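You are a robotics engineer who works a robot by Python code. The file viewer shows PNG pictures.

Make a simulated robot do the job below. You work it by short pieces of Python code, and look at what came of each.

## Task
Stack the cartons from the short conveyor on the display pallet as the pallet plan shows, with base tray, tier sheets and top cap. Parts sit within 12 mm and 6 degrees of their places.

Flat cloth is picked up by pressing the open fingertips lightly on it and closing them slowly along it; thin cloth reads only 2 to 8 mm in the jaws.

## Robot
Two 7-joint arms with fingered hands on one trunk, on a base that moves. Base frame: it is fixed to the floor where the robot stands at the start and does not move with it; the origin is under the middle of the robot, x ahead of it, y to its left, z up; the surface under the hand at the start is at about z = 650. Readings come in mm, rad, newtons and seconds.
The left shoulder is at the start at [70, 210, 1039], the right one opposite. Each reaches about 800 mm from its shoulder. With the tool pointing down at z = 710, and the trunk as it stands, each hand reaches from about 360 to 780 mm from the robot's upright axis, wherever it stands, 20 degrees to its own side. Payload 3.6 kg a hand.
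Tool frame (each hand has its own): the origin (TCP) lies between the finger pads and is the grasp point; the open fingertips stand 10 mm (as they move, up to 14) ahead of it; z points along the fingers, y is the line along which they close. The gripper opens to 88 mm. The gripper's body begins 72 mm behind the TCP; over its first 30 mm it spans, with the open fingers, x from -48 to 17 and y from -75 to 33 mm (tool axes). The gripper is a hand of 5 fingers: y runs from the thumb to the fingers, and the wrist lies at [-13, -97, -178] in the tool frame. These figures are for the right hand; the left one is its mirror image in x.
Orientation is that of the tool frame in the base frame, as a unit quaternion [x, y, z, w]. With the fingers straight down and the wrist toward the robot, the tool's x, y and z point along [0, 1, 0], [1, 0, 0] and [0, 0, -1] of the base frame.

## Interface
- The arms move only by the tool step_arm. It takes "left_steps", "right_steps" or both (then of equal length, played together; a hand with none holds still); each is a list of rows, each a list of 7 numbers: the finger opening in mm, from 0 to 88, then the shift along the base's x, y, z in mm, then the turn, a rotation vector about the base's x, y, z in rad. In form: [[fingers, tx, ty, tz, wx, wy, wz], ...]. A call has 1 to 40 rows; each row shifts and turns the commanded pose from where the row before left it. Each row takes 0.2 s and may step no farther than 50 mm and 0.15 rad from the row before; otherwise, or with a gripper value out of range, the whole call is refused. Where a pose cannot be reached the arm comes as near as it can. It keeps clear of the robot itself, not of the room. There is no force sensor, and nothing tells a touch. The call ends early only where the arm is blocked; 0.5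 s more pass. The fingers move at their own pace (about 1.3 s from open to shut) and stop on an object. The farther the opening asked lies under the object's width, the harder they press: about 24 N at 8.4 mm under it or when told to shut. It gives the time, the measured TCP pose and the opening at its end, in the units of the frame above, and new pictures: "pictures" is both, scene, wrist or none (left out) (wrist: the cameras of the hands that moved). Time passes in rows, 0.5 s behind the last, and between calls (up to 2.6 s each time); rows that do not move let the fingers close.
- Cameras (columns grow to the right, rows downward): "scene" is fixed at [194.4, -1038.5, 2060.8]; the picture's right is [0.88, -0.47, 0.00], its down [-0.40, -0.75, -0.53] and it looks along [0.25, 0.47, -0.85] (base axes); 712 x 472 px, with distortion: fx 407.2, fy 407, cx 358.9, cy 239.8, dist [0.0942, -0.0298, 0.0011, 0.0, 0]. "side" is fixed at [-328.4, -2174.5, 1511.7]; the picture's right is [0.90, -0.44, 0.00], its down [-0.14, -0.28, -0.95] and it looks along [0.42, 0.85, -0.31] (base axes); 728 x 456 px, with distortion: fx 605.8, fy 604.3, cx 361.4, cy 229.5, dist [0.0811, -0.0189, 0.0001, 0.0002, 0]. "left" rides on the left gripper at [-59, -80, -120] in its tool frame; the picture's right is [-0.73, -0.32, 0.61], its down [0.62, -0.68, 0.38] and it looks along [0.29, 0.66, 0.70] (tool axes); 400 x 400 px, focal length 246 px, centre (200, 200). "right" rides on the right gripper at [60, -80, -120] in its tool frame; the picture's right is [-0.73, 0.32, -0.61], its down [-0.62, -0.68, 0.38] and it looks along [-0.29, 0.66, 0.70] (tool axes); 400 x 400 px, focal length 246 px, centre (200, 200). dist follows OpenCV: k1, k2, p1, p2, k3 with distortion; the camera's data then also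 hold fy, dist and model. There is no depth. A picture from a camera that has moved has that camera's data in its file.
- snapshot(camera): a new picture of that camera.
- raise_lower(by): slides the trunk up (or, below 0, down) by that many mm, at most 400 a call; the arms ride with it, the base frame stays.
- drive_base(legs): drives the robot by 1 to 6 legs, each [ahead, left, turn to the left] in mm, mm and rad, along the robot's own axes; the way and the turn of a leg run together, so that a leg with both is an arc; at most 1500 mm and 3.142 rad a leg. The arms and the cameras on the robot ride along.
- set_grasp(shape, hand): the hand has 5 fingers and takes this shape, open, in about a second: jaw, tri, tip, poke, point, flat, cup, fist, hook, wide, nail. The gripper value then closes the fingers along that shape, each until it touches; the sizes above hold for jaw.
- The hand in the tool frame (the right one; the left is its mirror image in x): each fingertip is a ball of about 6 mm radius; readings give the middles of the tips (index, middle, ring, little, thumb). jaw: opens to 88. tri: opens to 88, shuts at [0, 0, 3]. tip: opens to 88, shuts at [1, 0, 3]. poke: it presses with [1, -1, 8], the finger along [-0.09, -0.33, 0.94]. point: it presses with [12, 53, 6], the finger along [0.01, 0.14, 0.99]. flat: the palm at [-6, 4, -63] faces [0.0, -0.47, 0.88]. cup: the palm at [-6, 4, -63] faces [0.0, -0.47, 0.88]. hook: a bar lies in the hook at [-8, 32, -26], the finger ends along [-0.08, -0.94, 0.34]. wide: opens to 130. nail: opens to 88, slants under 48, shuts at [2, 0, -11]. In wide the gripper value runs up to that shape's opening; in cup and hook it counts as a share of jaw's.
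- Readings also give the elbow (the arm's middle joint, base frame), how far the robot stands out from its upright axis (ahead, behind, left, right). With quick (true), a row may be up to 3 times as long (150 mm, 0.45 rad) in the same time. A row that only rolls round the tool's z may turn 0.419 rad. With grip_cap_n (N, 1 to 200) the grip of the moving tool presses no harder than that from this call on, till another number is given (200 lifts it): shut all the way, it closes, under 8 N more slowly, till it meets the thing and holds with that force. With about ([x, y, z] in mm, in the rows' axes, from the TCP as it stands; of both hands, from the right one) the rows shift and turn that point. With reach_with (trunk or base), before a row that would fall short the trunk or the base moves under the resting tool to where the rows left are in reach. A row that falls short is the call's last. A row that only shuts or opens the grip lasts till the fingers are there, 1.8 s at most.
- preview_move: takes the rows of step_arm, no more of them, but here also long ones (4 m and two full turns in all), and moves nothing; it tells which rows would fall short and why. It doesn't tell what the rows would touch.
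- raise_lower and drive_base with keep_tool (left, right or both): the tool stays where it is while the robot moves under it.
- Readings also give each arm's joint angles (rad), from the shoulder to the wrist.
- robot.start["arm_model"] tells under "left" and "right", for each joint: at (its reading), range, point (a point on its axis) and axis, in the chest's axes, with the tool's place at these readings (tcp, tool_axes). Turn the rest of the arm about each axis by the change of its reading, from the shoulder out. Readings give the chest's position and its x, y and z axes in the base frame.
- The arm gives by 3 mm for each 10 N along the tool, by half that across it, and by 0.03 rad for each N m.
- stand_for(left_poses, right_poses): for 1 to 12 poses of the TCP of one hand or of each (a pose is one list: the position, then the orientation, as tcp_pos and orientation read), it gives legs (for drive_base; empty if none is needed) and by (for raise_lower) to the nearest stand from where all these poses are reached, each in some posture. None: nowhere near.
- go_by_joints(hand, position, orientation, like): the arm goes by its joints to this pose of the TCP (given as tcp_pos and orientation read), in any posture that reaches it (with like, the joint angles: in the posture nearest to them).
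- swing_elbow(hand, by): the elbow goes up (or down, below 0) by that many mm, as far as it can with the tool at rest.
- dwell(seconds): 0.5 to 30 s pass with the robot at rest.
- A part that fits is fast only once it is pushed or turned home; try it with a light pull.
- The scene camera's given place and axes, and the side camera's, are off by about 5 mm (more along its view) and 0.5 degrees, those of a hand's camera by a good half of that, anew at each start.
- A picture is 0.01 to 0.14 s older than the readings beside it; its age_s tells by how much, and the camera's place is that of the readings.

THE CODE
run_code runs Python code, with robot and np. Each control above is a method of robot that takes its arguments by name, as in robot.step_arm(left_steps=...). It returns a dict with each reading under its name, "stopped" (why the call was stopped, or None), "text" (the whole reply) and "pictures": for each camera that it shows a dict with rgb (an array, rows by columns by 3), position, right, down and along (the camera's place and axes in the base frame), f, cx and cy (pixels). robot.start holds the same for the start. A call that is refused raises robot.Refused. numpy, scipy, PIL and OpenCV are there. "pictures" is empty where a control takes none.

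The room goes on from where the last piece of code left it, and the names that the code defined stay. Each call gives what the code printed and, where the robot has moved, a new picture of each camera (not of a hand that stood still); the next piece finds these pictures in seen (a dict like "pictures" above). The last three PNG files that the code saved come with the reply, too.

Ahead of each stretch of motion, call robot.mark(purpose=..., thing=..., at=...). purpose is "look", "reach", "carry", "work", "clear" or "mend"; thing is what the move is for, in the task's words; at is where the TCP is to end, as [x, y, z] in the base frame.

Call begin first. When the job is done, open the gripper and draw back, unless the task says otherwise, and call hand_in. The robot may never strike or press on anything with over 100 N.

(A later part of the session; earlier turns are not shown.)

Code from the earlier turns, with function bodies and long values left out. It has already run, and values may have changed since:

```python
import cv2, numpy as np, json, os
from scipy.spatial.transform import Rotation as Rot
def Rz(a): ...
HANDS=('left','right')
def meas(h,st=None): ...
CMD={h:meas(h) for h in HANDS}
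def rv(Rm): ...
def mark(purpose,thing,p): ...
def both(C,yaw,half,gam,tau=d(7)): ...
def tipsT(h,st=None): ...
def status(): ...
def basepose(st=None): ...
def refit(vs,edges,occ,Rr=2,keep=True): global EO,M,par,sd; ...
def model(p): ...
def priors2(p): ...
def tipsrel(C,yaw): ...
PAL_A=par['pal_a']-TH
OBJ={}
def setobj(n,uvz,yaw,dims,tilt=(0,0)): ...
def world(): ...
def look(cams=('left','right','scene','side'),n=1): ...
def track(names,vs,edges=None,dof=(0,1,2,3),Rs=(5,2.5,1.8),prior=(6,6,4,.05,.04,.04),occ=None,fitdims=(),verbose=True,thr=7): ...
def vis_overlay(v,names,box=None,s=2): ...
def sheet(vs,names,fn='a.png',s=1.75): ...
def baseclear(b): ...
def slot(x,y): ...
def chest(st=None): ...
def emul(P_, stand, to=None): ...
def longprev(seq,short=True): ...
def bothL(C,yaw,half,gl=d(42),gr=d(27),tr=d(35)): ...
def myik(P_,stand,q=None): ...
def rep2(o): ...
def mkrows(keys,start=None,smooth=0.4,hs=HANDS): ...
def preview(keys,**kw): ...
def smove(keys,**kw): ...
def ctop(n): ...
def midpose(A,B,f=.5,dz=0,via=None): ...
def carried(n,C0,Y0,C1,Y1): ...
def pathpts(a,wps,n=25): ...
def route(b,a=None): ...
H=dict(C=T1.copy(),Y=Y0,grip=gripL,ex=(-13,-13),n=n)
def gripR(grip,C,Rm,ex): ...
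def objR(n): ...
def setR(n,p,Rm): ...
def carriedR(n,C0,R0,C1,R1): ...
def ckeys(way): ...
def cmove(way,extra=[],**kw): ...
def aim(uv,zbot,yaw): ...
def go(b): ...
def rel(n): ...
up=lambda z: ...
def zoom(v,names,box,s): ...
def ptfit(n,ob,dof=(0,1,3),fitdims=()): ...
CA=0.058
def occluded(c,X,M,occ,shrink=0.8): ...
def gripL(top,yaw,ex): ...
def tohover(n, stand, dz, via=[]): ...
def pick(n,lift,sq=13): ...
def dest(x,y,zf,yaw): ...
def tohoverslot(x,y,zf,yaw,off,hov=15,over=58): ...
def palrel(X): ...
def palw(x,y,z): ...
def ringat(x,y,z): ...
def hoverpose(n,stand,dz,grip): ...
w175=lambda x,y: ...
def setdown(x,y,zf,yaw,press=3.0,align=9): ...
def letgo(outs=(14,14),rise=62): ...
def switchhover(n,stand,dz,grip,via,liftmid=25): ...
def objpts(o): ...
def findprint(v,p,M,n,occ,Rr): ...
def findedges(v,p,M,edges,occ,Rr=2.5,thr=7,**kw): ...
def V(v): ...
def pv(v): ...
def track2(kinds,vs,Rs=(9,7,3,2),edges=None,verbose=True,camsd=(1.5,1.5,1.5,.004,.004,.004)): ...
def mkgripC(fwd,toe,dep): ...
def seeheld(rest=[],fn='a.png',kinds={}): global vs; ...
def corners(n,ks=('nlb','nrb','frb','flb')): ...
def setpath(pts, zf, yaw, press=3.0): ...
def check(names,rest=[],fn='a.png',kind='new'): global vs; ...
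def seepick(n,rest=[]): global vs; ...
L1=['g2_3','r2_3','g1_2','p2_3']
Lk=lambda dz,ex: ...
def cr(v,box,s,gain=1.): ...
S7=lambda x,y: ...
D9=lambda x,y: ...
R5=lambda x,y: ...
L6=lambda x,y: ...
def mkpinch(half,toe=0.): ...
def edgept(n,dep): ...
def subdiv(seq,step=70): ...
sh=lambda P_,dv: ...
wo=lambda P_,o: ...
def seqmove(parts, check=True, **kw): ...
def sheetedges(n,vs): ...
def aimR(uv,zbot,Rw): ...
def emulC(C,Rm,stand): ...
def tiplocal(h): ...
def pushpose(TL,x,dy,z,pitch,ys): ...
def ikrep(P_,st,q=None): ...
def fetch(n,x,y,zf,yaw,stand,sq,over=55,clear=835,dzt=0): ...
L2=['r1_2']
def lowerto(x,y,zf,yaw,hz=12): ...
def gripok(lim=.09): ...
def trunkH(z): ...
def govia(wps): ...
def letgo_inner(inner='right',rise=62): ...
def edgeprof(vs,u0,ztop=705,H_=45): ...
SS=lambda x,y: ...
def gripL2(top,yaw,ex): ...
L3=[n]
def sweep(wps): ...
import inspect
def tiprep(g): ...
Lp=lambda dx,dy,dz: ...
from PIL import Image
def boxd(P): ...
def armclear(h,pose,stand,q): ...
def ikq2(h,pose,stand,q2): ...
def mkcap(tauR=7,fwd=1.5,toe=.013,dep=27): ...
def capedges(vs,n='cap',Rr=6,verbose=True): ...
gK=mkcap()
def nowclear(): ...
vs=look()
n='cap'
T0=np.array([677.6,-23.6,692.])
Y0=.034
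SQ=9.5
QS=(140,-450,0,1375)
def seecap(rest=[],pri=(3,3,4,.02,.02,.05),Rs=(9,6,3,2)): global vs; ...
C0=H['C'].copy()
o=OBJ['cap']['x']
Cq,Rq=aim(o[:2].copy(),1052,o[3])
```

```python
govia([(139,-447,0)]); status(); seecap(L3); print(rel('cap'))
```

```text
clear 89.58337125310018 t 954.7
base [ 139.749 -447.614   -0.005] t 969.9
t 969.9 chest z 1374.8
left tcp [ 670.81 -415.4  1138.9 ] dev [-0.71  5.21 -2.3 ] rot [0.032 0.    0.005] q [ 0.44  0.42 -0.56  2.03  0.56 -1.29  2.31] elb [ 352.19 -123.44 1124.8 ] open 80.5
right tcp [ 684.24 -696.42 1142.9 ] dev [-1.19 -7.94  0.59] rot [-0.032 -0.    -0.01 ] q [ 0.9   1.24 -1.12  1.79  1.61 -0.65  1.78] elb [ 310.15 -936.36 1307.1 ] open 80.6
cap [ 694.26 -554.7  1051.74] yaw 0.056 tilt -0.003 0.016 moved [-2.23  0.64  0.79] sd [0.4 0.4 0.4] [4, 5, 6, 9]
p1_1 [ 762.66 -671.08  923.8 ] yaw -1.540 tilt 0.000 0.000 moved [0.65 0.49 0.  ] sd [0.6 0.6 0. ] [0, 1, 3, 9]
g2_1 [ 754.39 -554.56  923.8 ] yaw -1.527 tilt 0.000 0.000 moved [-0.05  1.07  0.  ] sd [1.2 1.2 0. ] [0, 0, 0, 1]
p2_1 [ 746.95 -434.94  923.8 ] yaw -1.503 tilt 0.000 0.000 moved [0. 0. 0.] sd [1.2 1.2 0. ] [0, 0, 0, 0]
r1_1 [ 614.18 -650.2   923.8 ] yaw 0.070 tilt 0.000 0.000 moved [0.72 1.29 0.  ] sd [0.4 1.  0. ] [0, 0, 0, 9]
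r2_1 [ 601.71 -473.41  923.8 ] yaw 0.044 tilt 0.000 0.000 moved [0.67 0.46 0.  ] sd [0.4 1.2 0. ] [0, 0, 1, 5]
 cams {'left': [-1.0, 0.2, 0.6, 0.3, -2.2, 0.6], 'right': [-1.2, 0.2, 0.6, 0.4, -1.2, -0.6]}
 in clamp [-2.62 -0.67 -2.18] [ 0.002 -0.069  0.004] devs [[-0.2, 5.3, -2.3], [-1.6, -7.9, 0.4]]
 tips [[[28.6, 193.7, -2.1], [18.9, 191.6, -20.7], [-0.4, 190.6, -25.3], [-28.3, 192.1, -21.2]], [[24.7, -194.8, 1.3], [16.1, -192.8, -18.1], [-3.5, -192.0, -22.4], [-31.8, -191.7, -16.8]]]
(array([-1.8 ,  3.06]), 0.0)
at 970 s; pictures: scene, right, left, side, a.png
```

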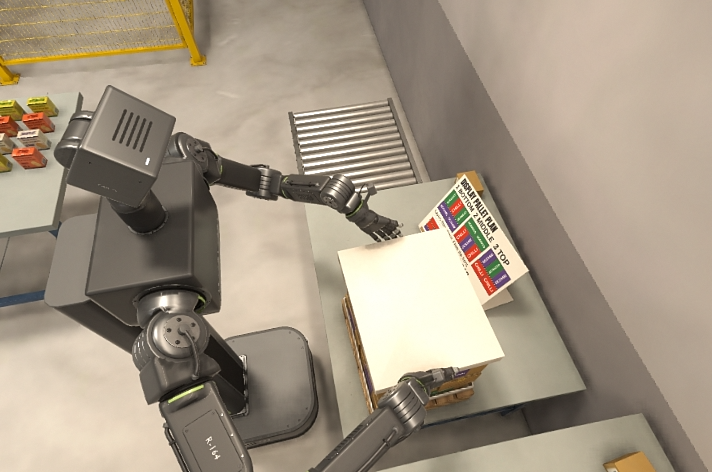

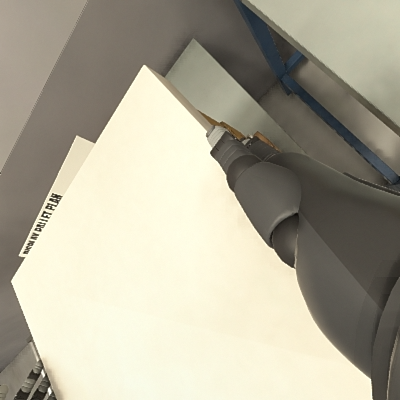

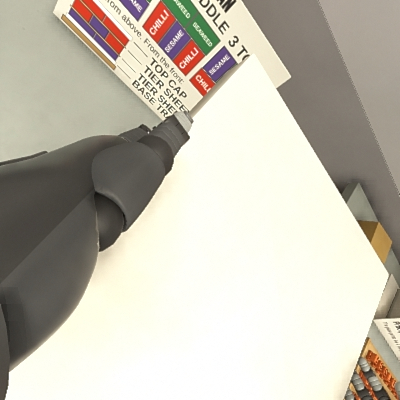

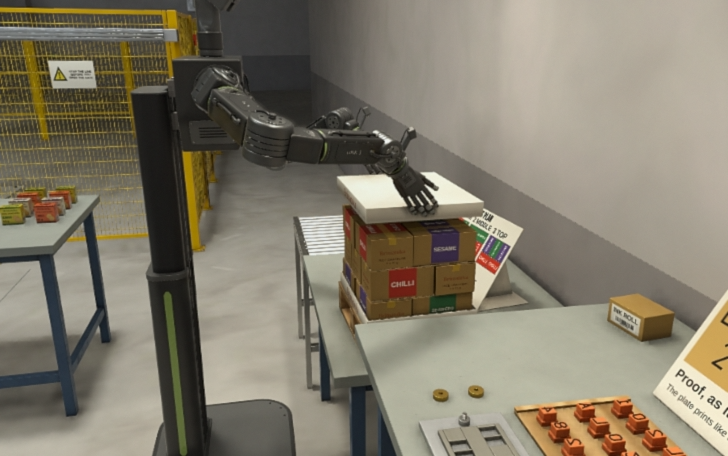

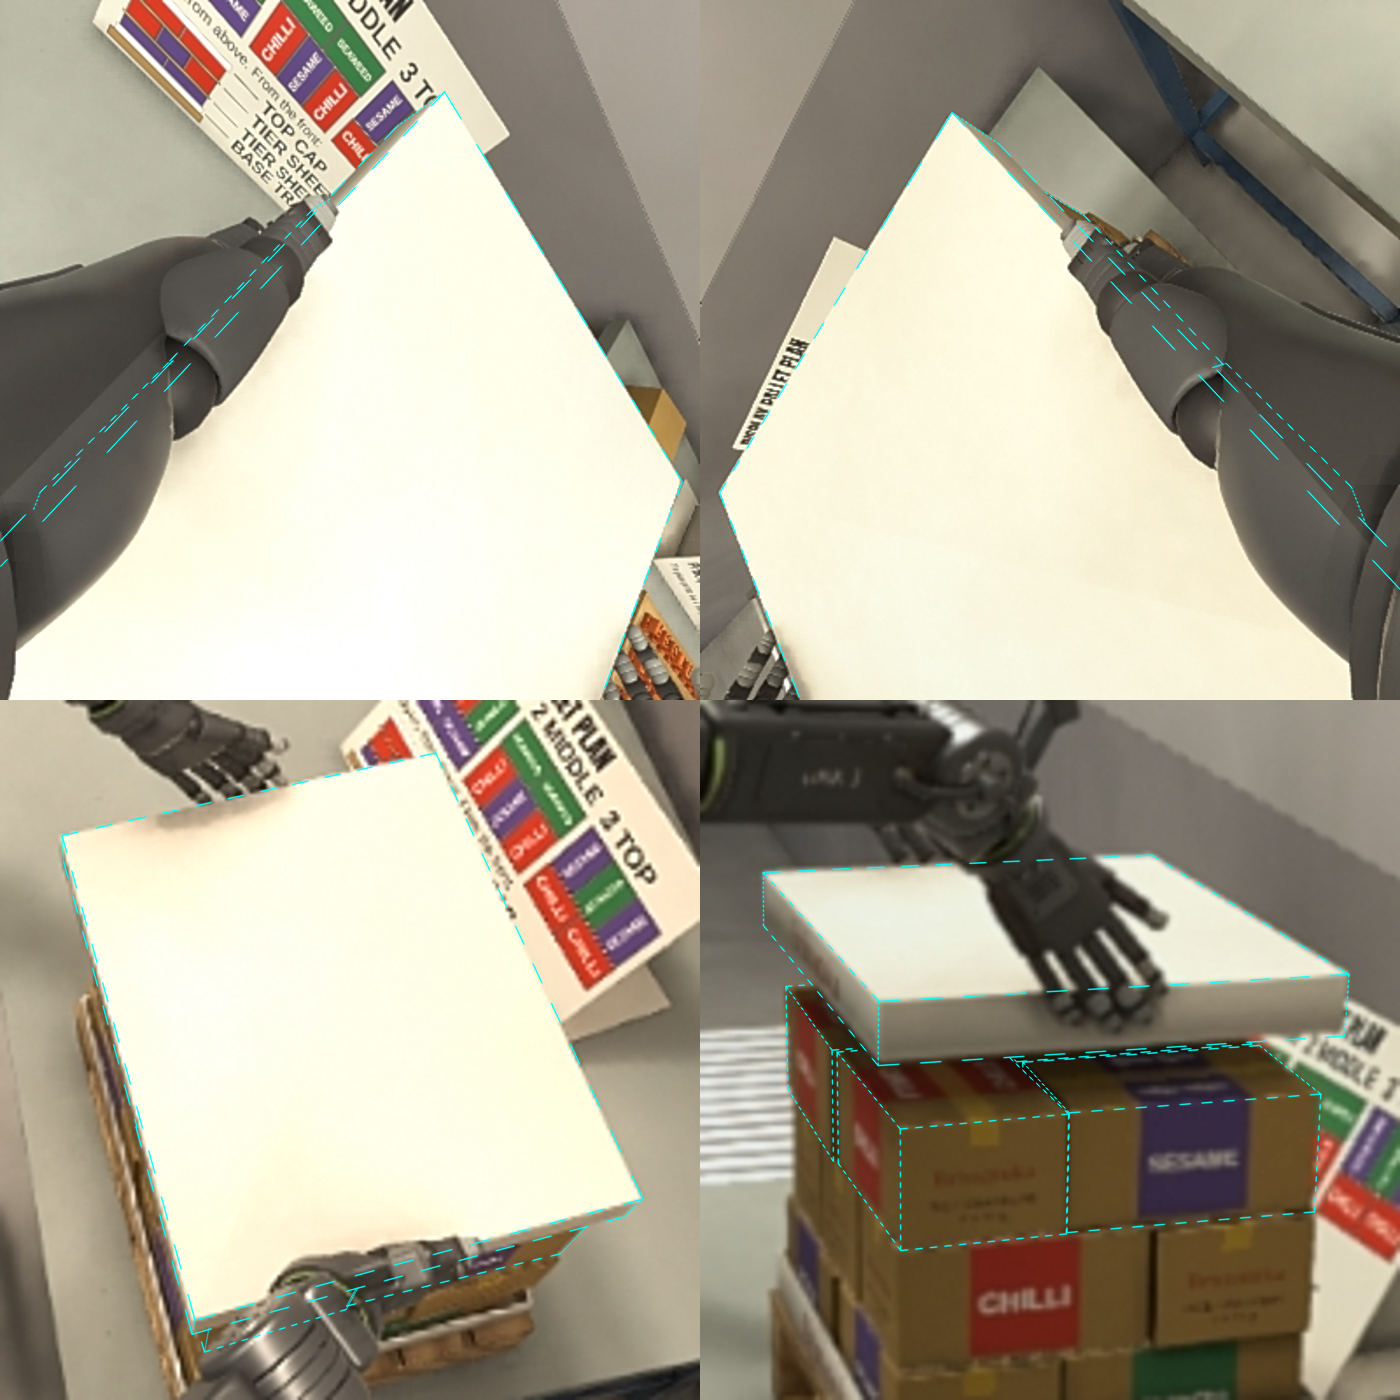

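```python
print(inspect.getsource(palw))
TG=np.array(palw(-.8,.4))[:2]; print(TG)
Cq,Rq=aim(TG,1015,PAL_A); cmove([(Cq,Rq,50)]); status(); seecap(['r1_1','p1_1'],pri=(2,2,2,.01,.01,.02),Rs=(6,3,2)); print(rel('cap')); capedges(vs)
```

```text
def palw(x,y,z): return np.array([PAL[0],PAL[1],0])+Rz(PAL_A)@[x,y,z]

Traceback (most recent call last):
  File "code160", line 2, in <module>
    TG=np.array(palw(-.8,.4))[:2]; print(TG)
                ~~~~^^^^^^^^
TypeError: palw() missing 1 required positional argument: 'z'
at 970 s; pictures: none, as the robot has not moved
```

```python
TG=palw(-.8,.4,0)[:2]; print(TG)
Cq,Rq=aim(TG,1015,PAL_A); cmove([(Cq,Rq,50)]); status(); seecap(['r1_1','p1_1'],pri=(2,2,2,.01,.01,.02),Rs=(6,3,2)); print(rel('cap')); capedges(vs)
```

```text
[ 695.41 -557.3 ]
rows 6 every row is in reach
t 971.9 chest z 1374.8
left tcp [ 667.87 -417.5  1101.  ] dev [-3.4   6.01 -3.53] rot [0.031 0.005 0.012] q [ 0.37  0.41 -0.58  1.98  0.5  -1.18  2.29] elb [ 333.85 -128.08 1114.4 ] open 0.0
right tcp [ 684.12 -699.99 1104.7 ] dev [-1.03 -8.63 -0.28] rot [-0.034 -0.    -0.007] q [ 0.82  1.21 -1.13  1.73  1.63 -0.56  1.69] elb [ 308.13 -934.76 1291.5 ] open 80.6
cap [ 694.97 -558.87 1015.4 ] yaw 0.058 tilt -0.002 -0.012 moved [-0.44 -1.56  0.4 ] sd [0.4 0.5 0.5] [5, 5, 5, 8]
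r1_1 [ 613.77 -649.4   923.8 ] yaw 0.069 tilt 0.000 0.000 moved [-0.41  0.8   0.  ] sd [0.4 1.1 0. ] [0, 0, 0, 8]
p1_1 [ 762.93 -669.93  923.8 ] yaw -1.538 tilt 0.000 0.000 moved [0.27 1.15 0.  ] sd [0.6 0.9 0. ] [0, 0, 1, 6]
 cams {'left': [0.2, 0.6, -0.2, -0.3, 0.3, 0.7], 'right': [-0.9, -0.2, -0.4, 1.3, -0.9, 0.4]}
 in clamp [-3.66 -2.09 -1.86] [-0.002 -0.08   0.006] devs [[-2.8, 6.2, -3.7], [-1.5, -8.6, -0.4]]
 tips [[[26.6, 196.3, -3.8], [16.0, 193.4, -22.0], [-2.6, 191.9, -26.6], [-30.1, 193.5, -21.7]], [[25.7, -194.1, -0.7], [16.9, -192.0, -20.0], [-2.7, -191.3, -24.1], [-31.2, -192.2, -19.6]]]
(array([-1.33, -1.14]), 0.1)
left   far    at 157.6 slope -0.000 n 27 span -173.0 137.0 d/dz -1.19
left   right  at -188.8 slope 0.015 n 15 span -15.0 145.0 d/dz 2.36
left   left   at 186.7 slope 0.012 n 10 span 55.0 144.0 d/dz 0.18
right  far    at 157.8 slope 0.002 n 20 span -173.0 173.0 d/dz -1.16
right  right  at -188.2 slope 0.002 n 9 span 65.0 145.0 d/dz -0.20
right  left   at 188.2 slope -0.003 n 13 span 5.0 145.0 d/dz -2.35
scene  near   at -159.2 slope -0.002 n 30 span -173.0 173.0 d/dz -0.07
scene  far    at 157.0 slope 0.003 n 16 span -173.0 161.0 d/dz -0.39
scene  right  at -188.0 slope 0.002 n 15 span -145.0 145.0 d/dz -0.18
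scene  left   at 187.7 slope 0.007 n 21 span -145.0 145.0 d/dz -0.55
side   near   at -158.5 slope -0.003 n 27 span -173.0 134.0 d/dz -0.74
side   far    at 157.5 slope -0.001 n 19 span -137.0 173.0 d/dz -1.48
side   right  at -191.1 slope 0.000 n 16 span -136.0 124.0 d/dz -3.07
side   left   at 188.3 slope 0.004 n 11 span -135.0 135.0 d/dz -3.92
at 972 s; pictures: scene, right, left, side, a.png
```

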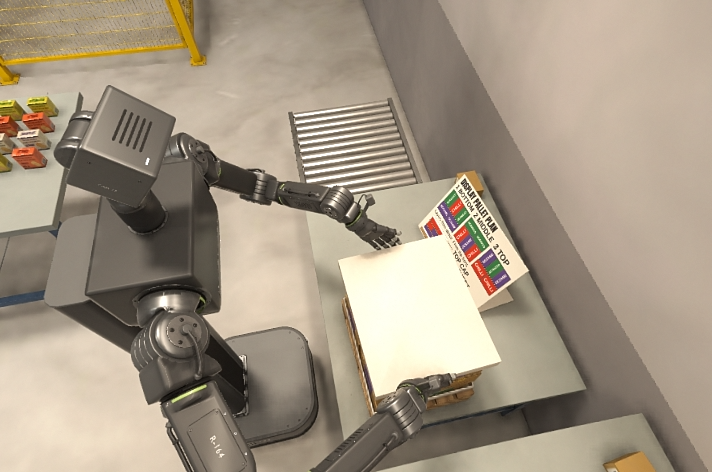

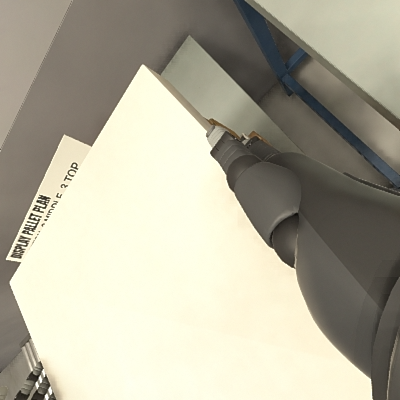

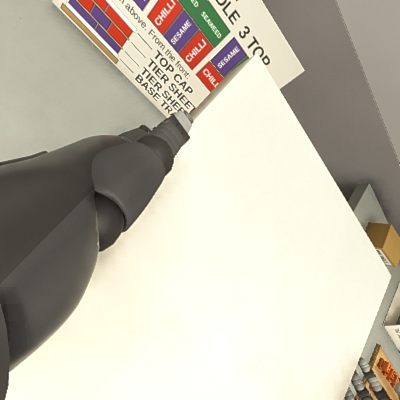

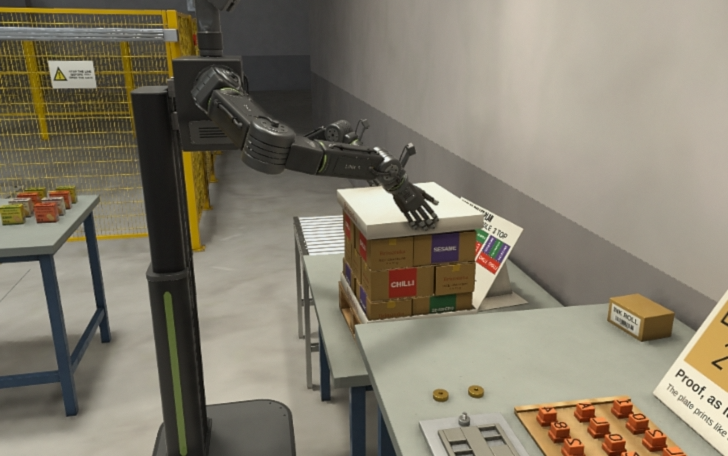

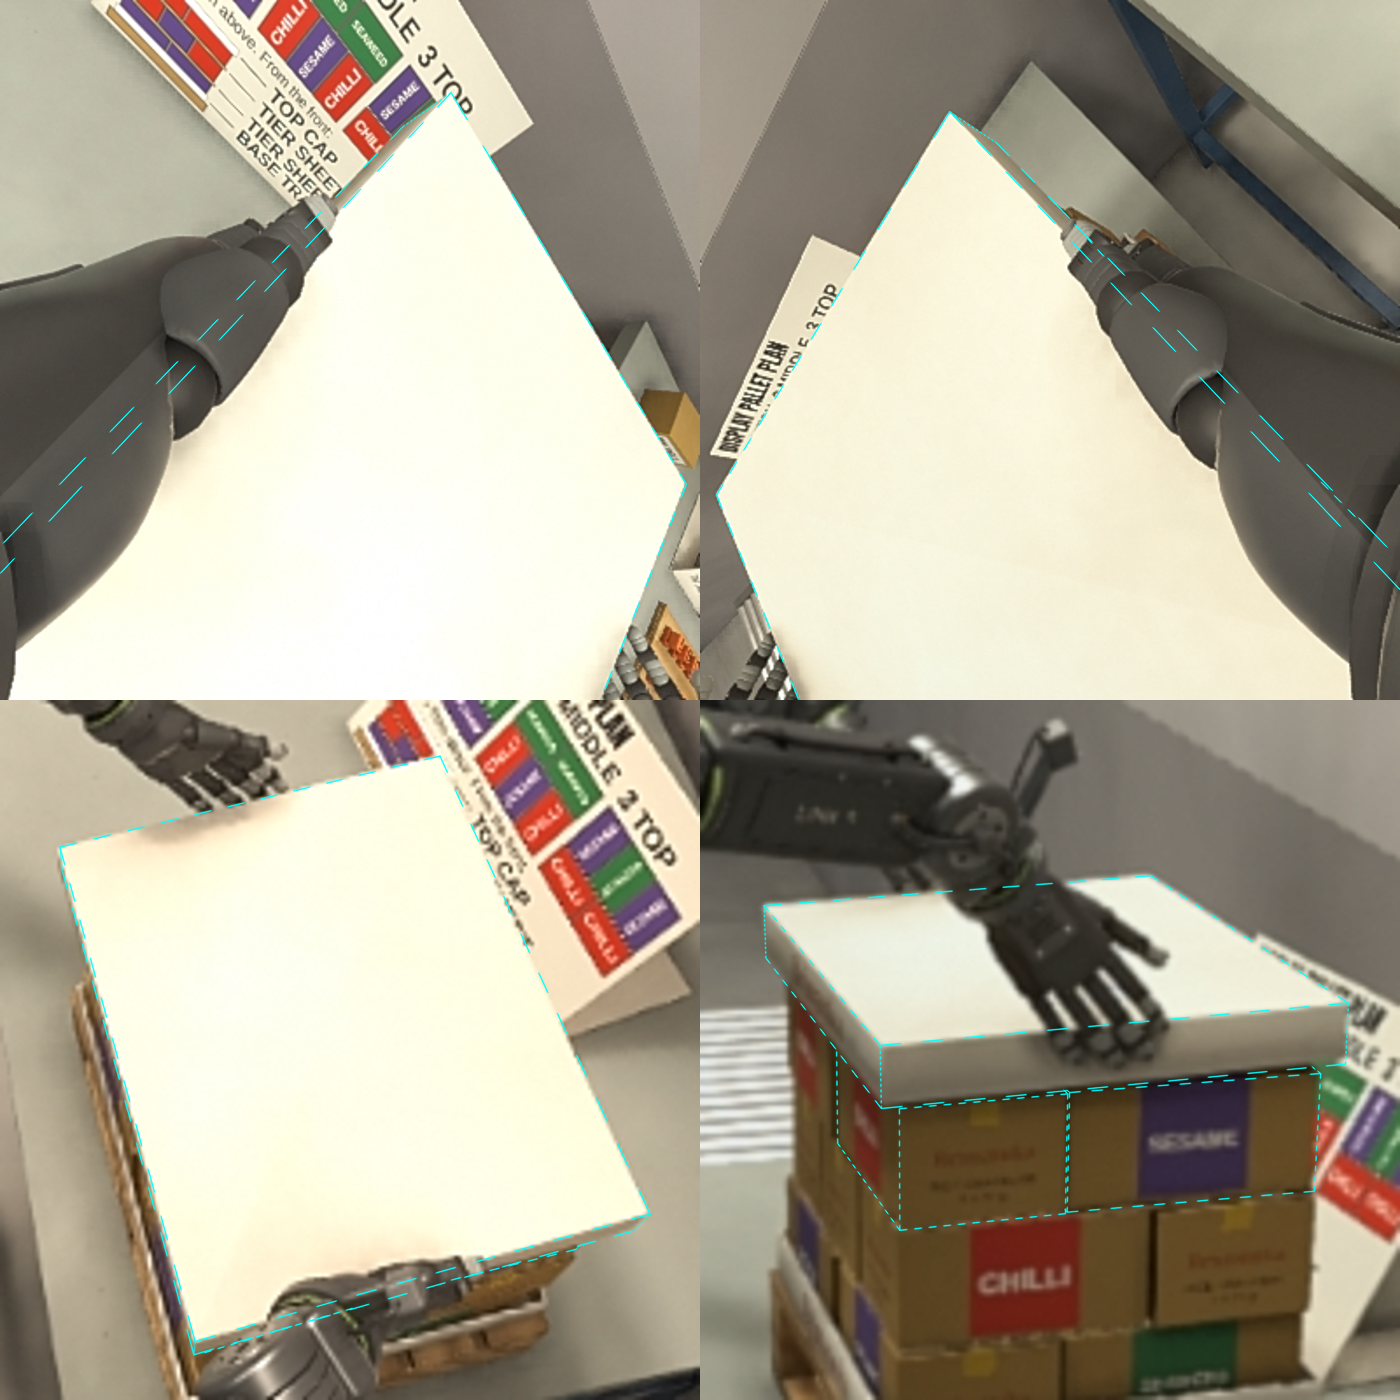

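```python
Rw=Rz(PAL_A)@Rot.from_rotvec([0,-.004,0]).as_matrix()
Cq,Rq=aimR(TG,1012,Rw); C2,_=aimR(TG,996,Rw); cmove([(Cq,Rq,20),(C2,Rq,25)]); seecap(pri=(2,2,3,.01,.015,.03),Rs=(6,3,2)); print(rel('cap'))
x=OBJ['cap']['x']; assert abs(x[2]-996)<3 and np.abs(x[4:]).max()<.03
Cq,Rq=aimR(palw(-.3,.3,0)[:2],967,Rz(PAL_A)); cmove([(Cq,Rq,30)]); OBJ['cap']['x'][2]=969; status(); seecap(pri=(2,2,3,.01,.015,.03),Rs=(6,3,2)); print(rel('cap'))
```

```text
rows 7 every row is in reach
cap [ 695.11 -556.57  996.51] yaw 0.053 tilt 0.000 -0.001 moved [-0.29  0.73  0.51] sd [0.4 0.5 0.5] [5, 5, 5, 8]
 cams {'left': [-0.6, 1.1, -0.0, -1.9, -1.0, -0.6], 'right': [-1.7, 0.1, -0.3, 1.4, -2.0, -1.1]}
 in clamp [-3.84 -1.35 -1.37] [-0.001 -0.078  0.003] devs [[-1.5, 4.8, -2.0], [-1.6, -8.3, -0.7]]
 tips [[[27.9, 194.2, -2.2], [18.6, 192.9, -20.1], [-1.1, 191.2, -25.3], [-28.6, 191.5, -21.1]], [[26.3, -194.3, -1.8], [17.8, -193.1, -20.5], [-2.1, -191.7, -25.7], [-29.9, -191.6, -19.1]]]
(array([-1.05,  1.14]), -0.2)
rows 7 every row is in reach
t 976.0 chest z 1375.0
left tcp [ 670.27 -417.53 1055.7 ] dev [-2.84  5.47 -0.48] rot [ 0.038 -0.013  0.013] q [ 0.31  0.4  -0.59  1.87  0.46 -1.05  2.23] elb [ 319.18 -133.86 1107.2 ] open 0.0
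right tcp [ 686.5  -697.44 1058.7 ] dev [-0.93 -6.59  2.86] rot [-0.035 -0.009 -0.012] q [ 0.75  1.13 -1.14  1.62  1.66 -0.5   1.58] elb [ 317.55 -922.27 1269.9 ] open 80.6
cap [ 697.16 -556.88  971.7 ] yaw 0.058 tilt -0.003 -0.002 moved [1.25 0.49 2.7 ] sd [0.4 0.5 0.5] [5, 4, 5, 9]
 cams {'left': [-0.0, 0.5, 0.1, -0.7, -1.0, 1.3], 'right': [-1.8, 0.6, -0.0, 1.0, -1.7, -0.8]}
 in clamp [-3.   -0.77  3.41] [-0.005 -0.079  0.005] devs [[-2.5, 5.6, -0.7], [-1.5, -6.5, 2.8]]
 tips [[[26.7, 194.7, -4.1], [19.0, 192.4, -22.0], [-1.8, 191.0, -26.0], [-29.6, 190.9, -21.9]], [[25.2, -193.7, -3.0], [17.0, -191.4, -20.4], [-1.7, -189.0, -25.1], [-30.0, -190.3, -20.2]]]
(array([0.98, 0.72]), 0.1)
at 976 s; pictures: scene, right, left, side, a.png
```

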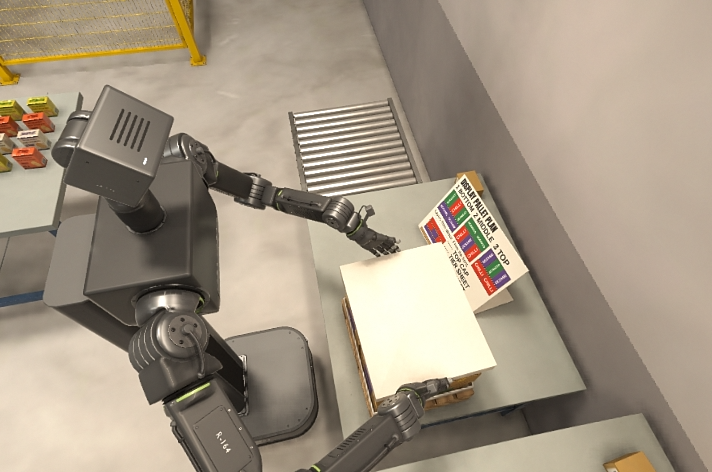

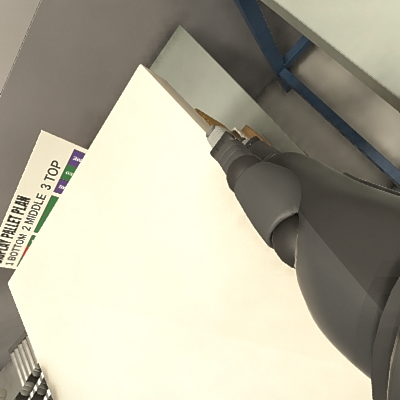

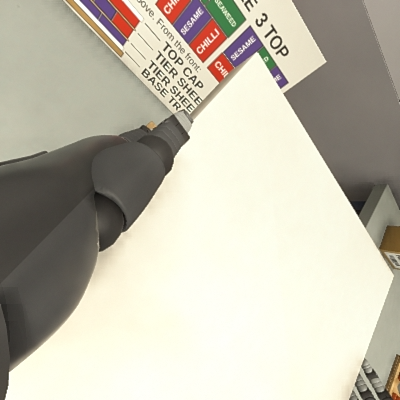

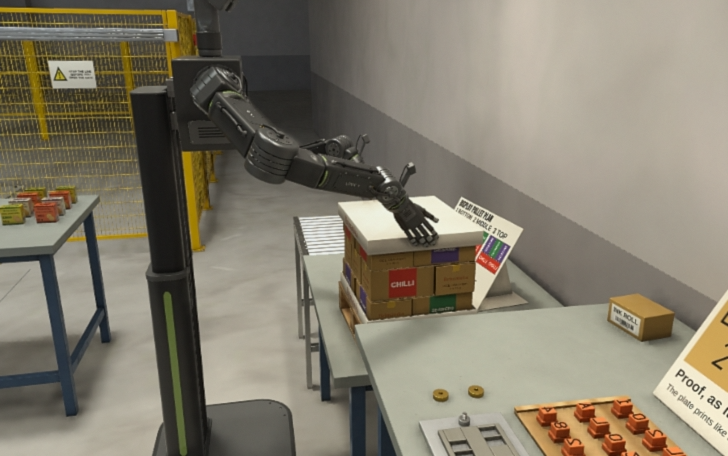

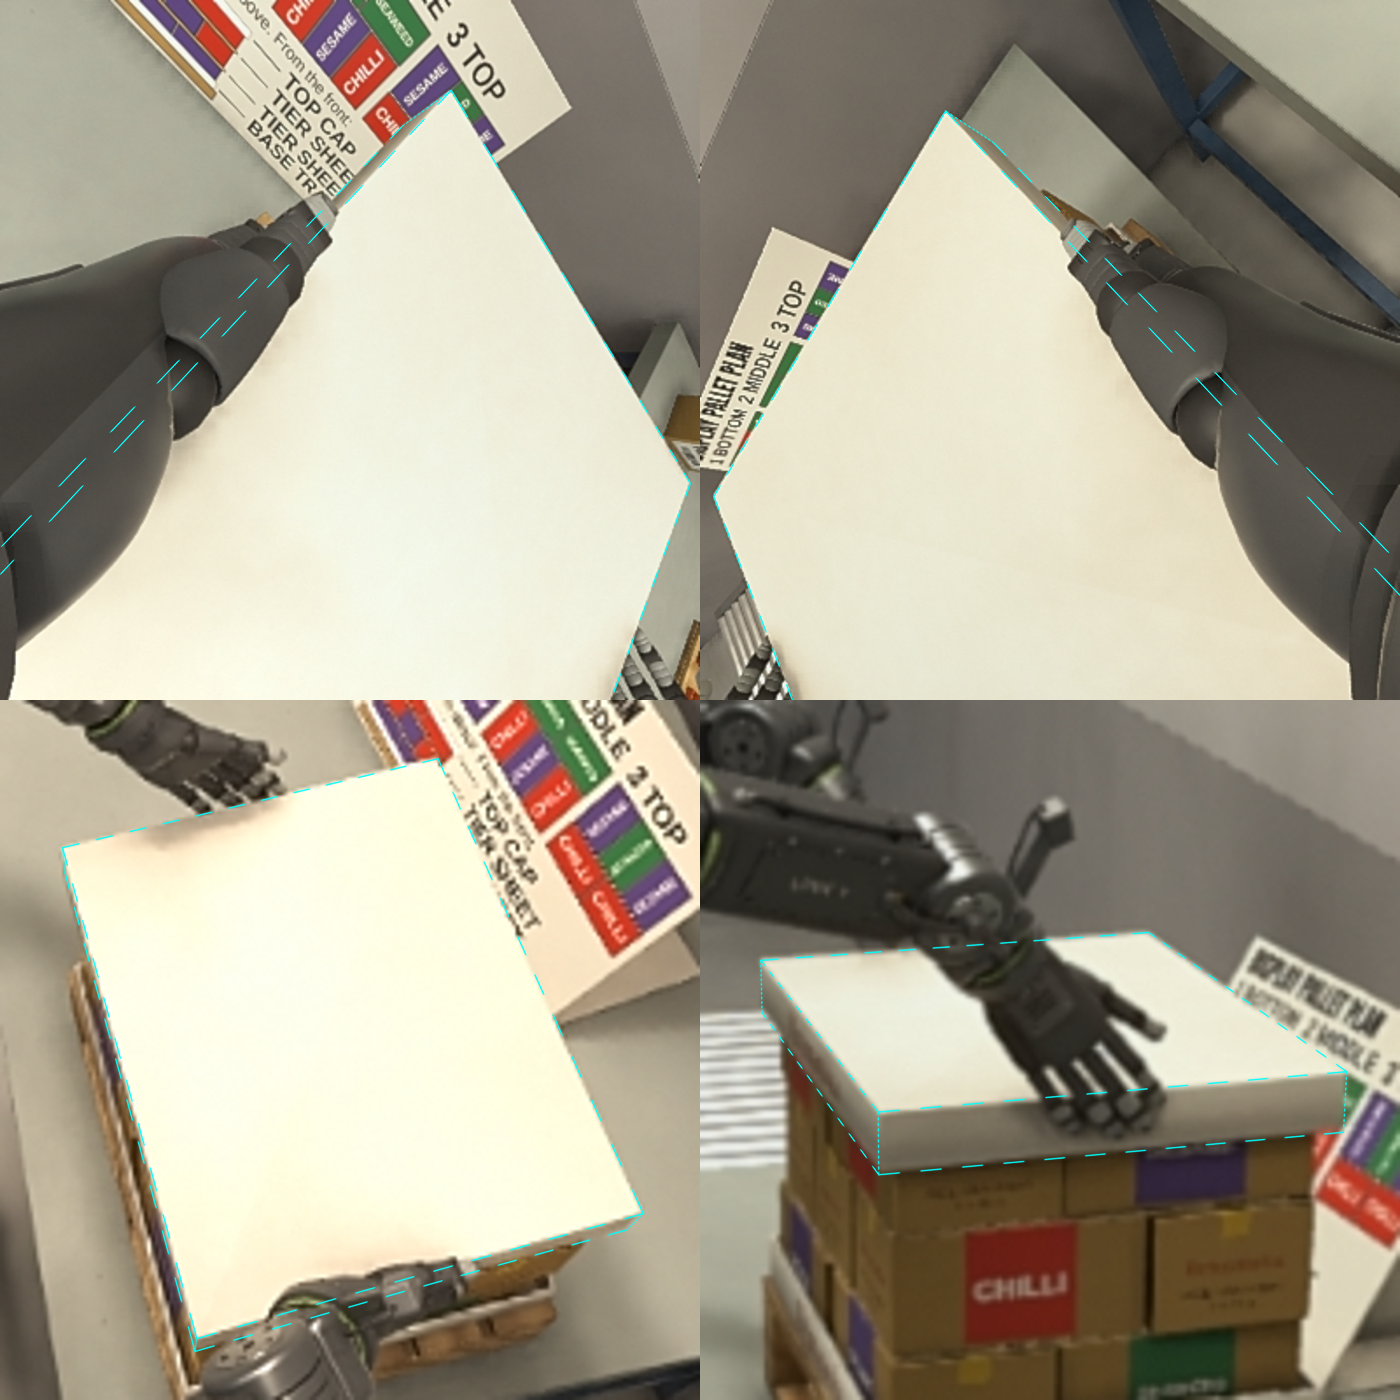

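```python
Cq,Rq=H['C'].copy(),H['R']; H['n']=None; dl=-.5
Cf=Cq+up(85)+[-70,0,0]
way=[(Cq+up(2),Rq,14,(dl-1,-dl-1)),(Cq+up(4),Rq,22,(dl+7,-dl+7)),(Cq+up(25),Rq,80,(26,26)),(Cf,Rq,150,(75,65))]
keys,_,_,_=ckeys(way); assert preview(keys)
mark('clear','top cap',keys[-1][0]['right'][0]); cmove(way); status()
vs=look(); track2({'cap':(2,2,2,.01,.01,.01)},vs,Rs=(6,3,2)); print(rel('cap')); sheet(vs,['cap'],'a.png')
print([palrel(tipsT(h)).round(0).tolist() for h in HANDS])
```

```text
rows 14 every row is in reach
rows 14 every row is in reach
t 980.3 chest z 1375.7
left tcp [ 596.09 -335.32 1139.9 ] dev [-2.39  0.8  -1.39] rot [ 0.002 -0.003  0.   ] q [ 0.14  0.74 -0.36  2.31  0.73 -1.16  2.33] elb [ 267.18  -36.54 1152.  ] open 0.0
right tcp [ 621.17 -766.98 1143.3 ] dev [-0.37  0.75  2.56] rot [ 0.002 -0.001  0.   ] q [ 0.63  1.51 -0.98  1.84  2.09 -0.55  1.3 ] elb [ 239.39 -960.96 1351.2 ] open 80.6
cap [ 692.76 -558.86  972.29] yaw 0.057 tilt -0.001 -0.001 moved [-4.4  -1.97  0.6 ] sd [0.4 0.5 0.4] [7, 6, 5, 9]
 cams {'left': [-0.1, 0.5, 0.8, -0.2, -0.6, 1.3], 'right': [-1.7, 1.5, -0.4, 1.7, -2.2, 0.0]}
(array([-3.53, -1.  ]), 0.0)
[[[-42.0, 280.0, 1091.0], [-52.0, 270.0, 1074.0], [-72.0, 276.0, 1067.0], [-99.0, 276.0, 1073.0], [-47.0, 286.0, 1135.0]], [[-42.0, -256.0, 1094.0], [-51.0, -254.0, 1074.0], [-71.0, -252.0, 1070.0], [-98.0, -253.0, 1075.0], [-46.0, -263.0, 1138.0]]]
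at 980 s; pictures: scene, right, left, side, a.png
```

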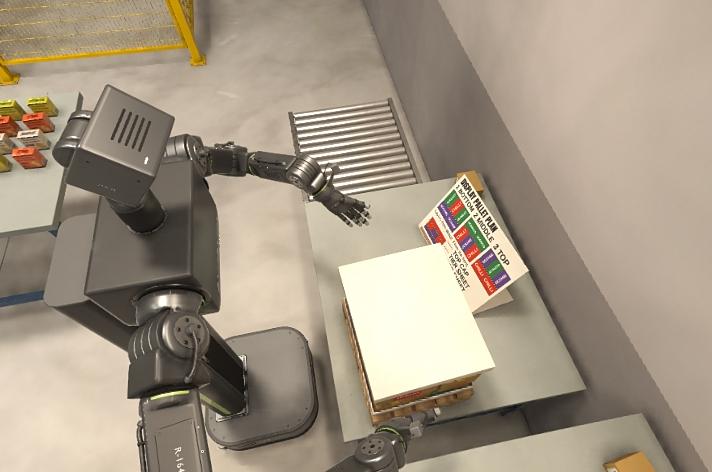

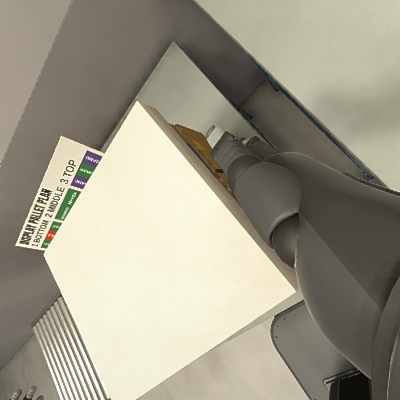

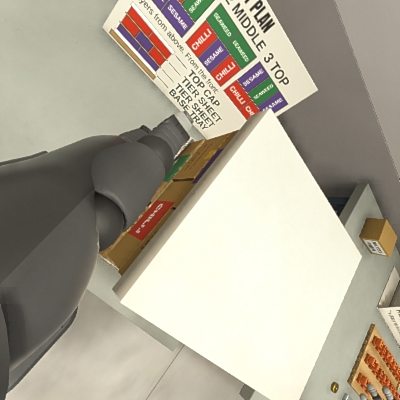

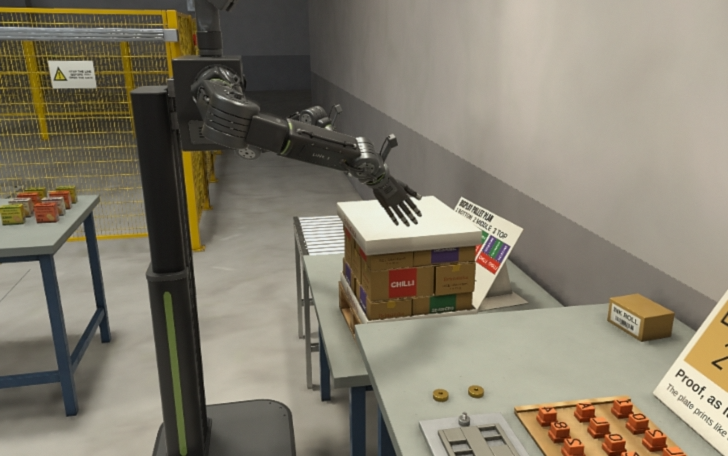

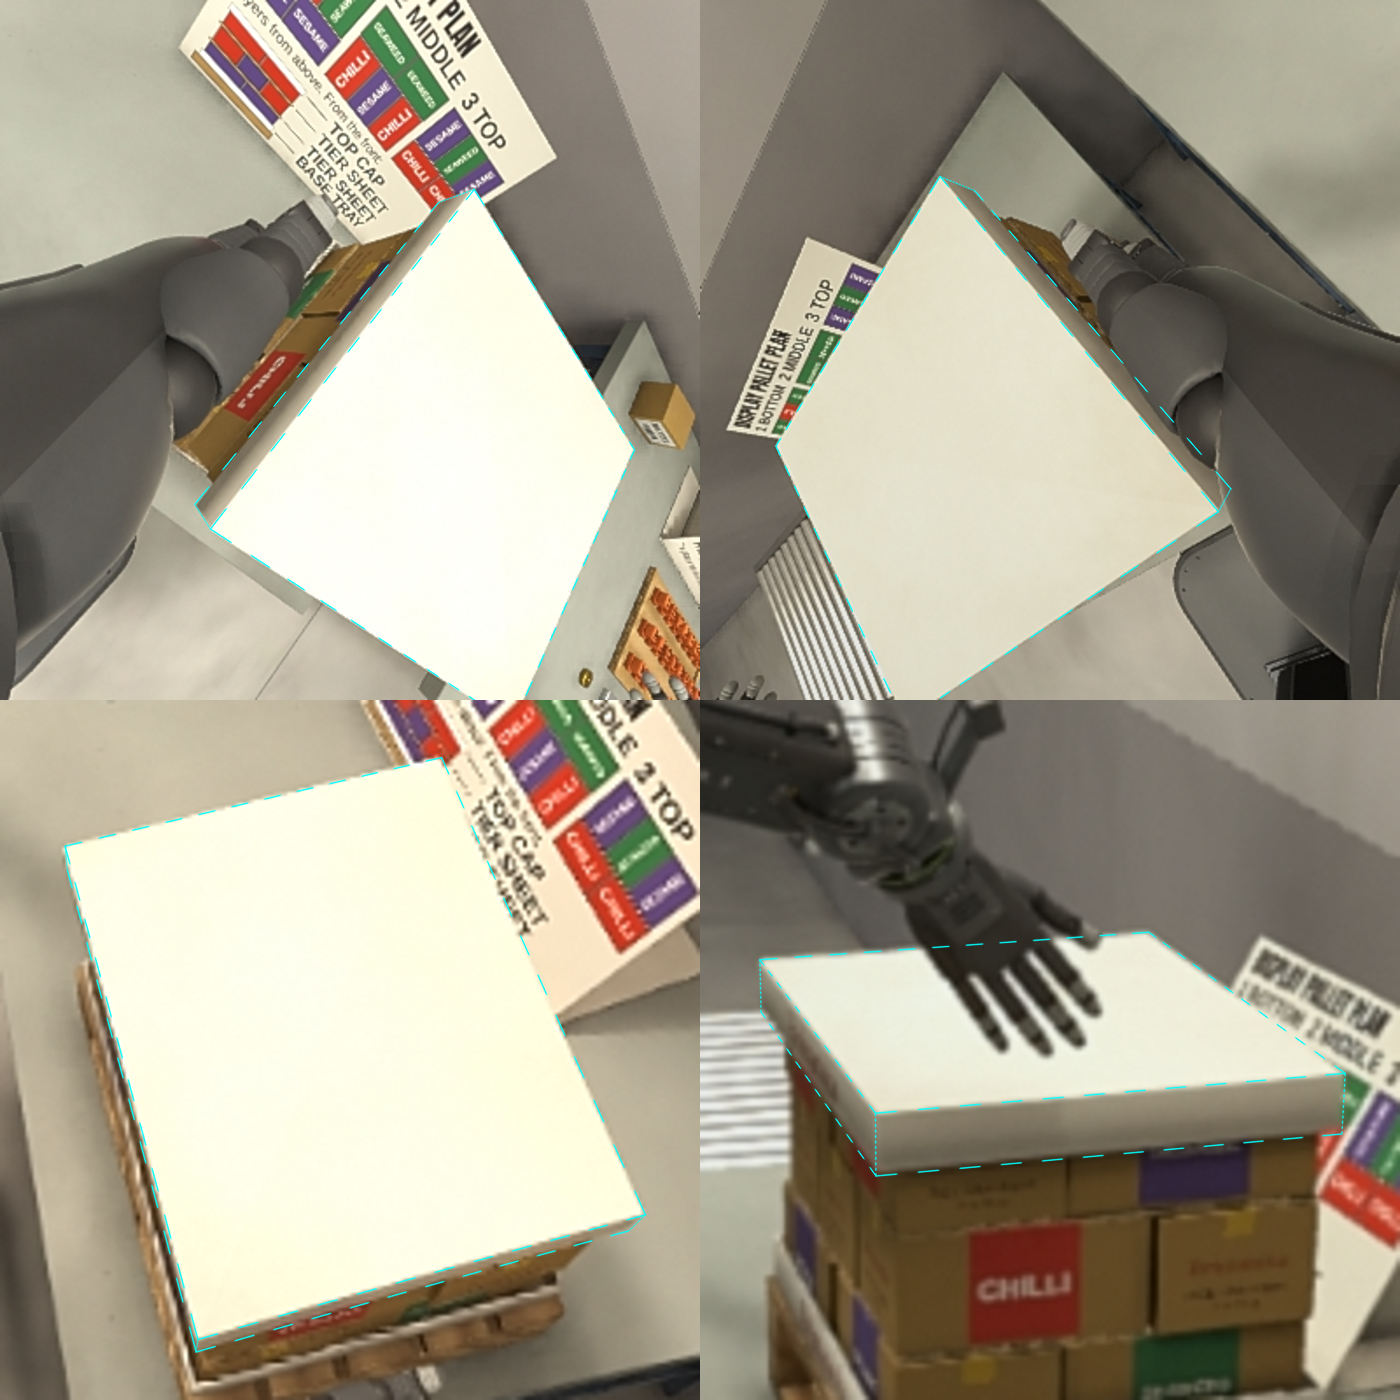

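```python
for nm,L in (('L1',L1),('L2',L2),('L3',L3)): print(nm,[(k,np.round(rel(k)[0],1).tolist(),rel(k)[1]) for k in L])
print('tray',rel('tray'),'s',[ (k,rel(k)) for k in OBJ if k[0]=='s'])
sv={k:OBJ[k]['x'].copy() for k in OBJ}
track2({k:'rest' for k in L1+L2+L3},vs,Rs=(3,2))
ims=[]
for cam in ('scene','side'):
    a=robot.start['pictures'][cam]['rgb']; b=seen[cam]['rgb']; ims.append(np.hstack([a[:456,:712],b[:456,:712]]))
Image.fromarray(np.vstack(ims)).save('b.png')
sheet(vs,L1+L2+L3+['cap'],'a.png')
```

```text
L1 [('g2_3', [55.9, -117.0], 0.8), ('r2_3', [55.9, 1.9], -1.1), ('g1_2', [60.8, 122.1], -0.8), ('p2_3', [-89.8, -92.7], -0.6), ('p1_2', [-91.5, 92.2], -0.8)]
L2 [('r1_2', [-57.9, -117.1], -0.6), ('p2_2', [-57.9, 2.0], -0.0), ('r2_2', [-57.4, 117.2], -1.3), ('g2_2', [87.3, -92.7], 0.1), ('g1_1', [88.2, 89.3], 0.1)]
L3 [('p1_1', [60.3, -115.8], -1.3), ('g2_1', [58.2, -0.2], -0.7), ('p2_1', [57.5, 119.7], 0.6), ('r1_1', [-87.5, -87.0], 0.8), ('r2_1', [-89.6, 89.4], -0.7)]
tray (array([-1.15,  1.42]), 0.2) s [('s2', (array([2.4 , 1.38]), -0.4)), ('s1', (array([-0.52,  1.99]), 0.5))]
g2_3 [ 758.54 -673.12  749.96] yaw -1.498 tilt 0.000 0.000 moved [-0.1  -1.82  0.  ] sd [0.6 0.5 0. ] [0, 0, 2, 5]
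r2_3 [ 751.93 -552.67  749.3 ] yaw -1.534 tilt 0.000 0.000 moved [0. 0. 0.] sd [1.2 1.2 0. ] [0, 0, 0, 0]
g1_2 [ 751.57 -432.96  749.3 ] yaw -1.524 tilt 0.000 0.000 moved [ 1.45 -0.6   0.  ] sd [1.  0.7 0. ] [3, 0, 0, 0]
p2_3 [ 613.28 -653.19  749.3 ] yaw 0.046 tilt 0.000 0.000 moved [1.46 2.09 0.  ] sd [0.5 1.  0. ] [0, 0, 2, 4]
p1_2 [ 600.98 -470.4   749.3 ] yaw 0.052 tilt 0.000 0.000 moved [1.28 0.3  0.  ] sd [0.4 1.2 0. ] [0, 0, 2, 4]
r1_2 [ 645.45 -677.95  837.2 ] yaw -1.510 tilt 0.000 0.000 moved [ 0.45 -0.16  0.  ] sd [0.5 1.  0. ] [0, 0, 0, 8]
p2_2 [ 637.49 -558.85  837.2 ] yaw -1.510 tilt 0.000 0.000 moved [-0.87  0.1   0.  ] sd [0.5 1.2 0. ] [0, 0, 0, 4]
r2_2 [ 632.12 -443.67  837.2 ] yaw -1.536 tilt 0.000 0.000 moved [-0.27  0.17  0.  ] sd [0.5 0.7 0. ] [4, 0, 0, 3]
g2_2 [ 789.66 -645.98  837.2 ] yaw 0.065 tilt 0.000 0.000 moved [ 1.11 -0.62  0.  ] sd [0.7 0.7 0. ] [0, 1, 2, 4]
g1_1 [ 779.35 -463.82  837.2 ] yaw 0.054 tilt 0.000 0.000 moved [ 0.1  -0.25  0.  ] sd [0.9 0.7 0. ] [4, 0, 0, 0]
p1_1 [ 762.58 -669.98  923.8 ] yaw -1.531 tilt 0.000 0.000 moved [-0.35 -0.05  0.  ] sd [0.6 0.8 0. ] [0, 1, 0, 5]
g2_1 [ 754.39 -554.56  923.8 ] yaw -1.527 tilt 0.000 0.000 moved [0. 0. 0.] sd [1.2 1.2 0. ] [0, 0, 0, 0]
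p2_1 [ 747.48 -435.35  923.8 ] yaw -1.503 tilt 0.000 0.000 moved [ 0.54 -0.4   0.  ] sd [1.  0.7 0. ] [3, 0, 0, 0]
r1_1 [ 613.27 -650.17  923.8 ] yaw 0.070 tilt 0.000 0.000 moved [-0.5  -0.76  0.  ] sd [0.7 1.  0. ] [0, 0, 0, 3]
r2_1 [ 601.4  -473.25  923.8 ] yaw 0.051 tilt 0.000 0.000 moved [-0.3   0.17  0.  ] sd [0.8 0.7 0. ] [2, 0, 0, 2]
 cams {'left': [-1.4, -1.0, 1.9, -0.3, -2.5, -0.8], 'right': [0.1, 1.1, 0.3, -3.5, 0.4, 1.2]}
at 980 s; pictures: b.png, a.png
```

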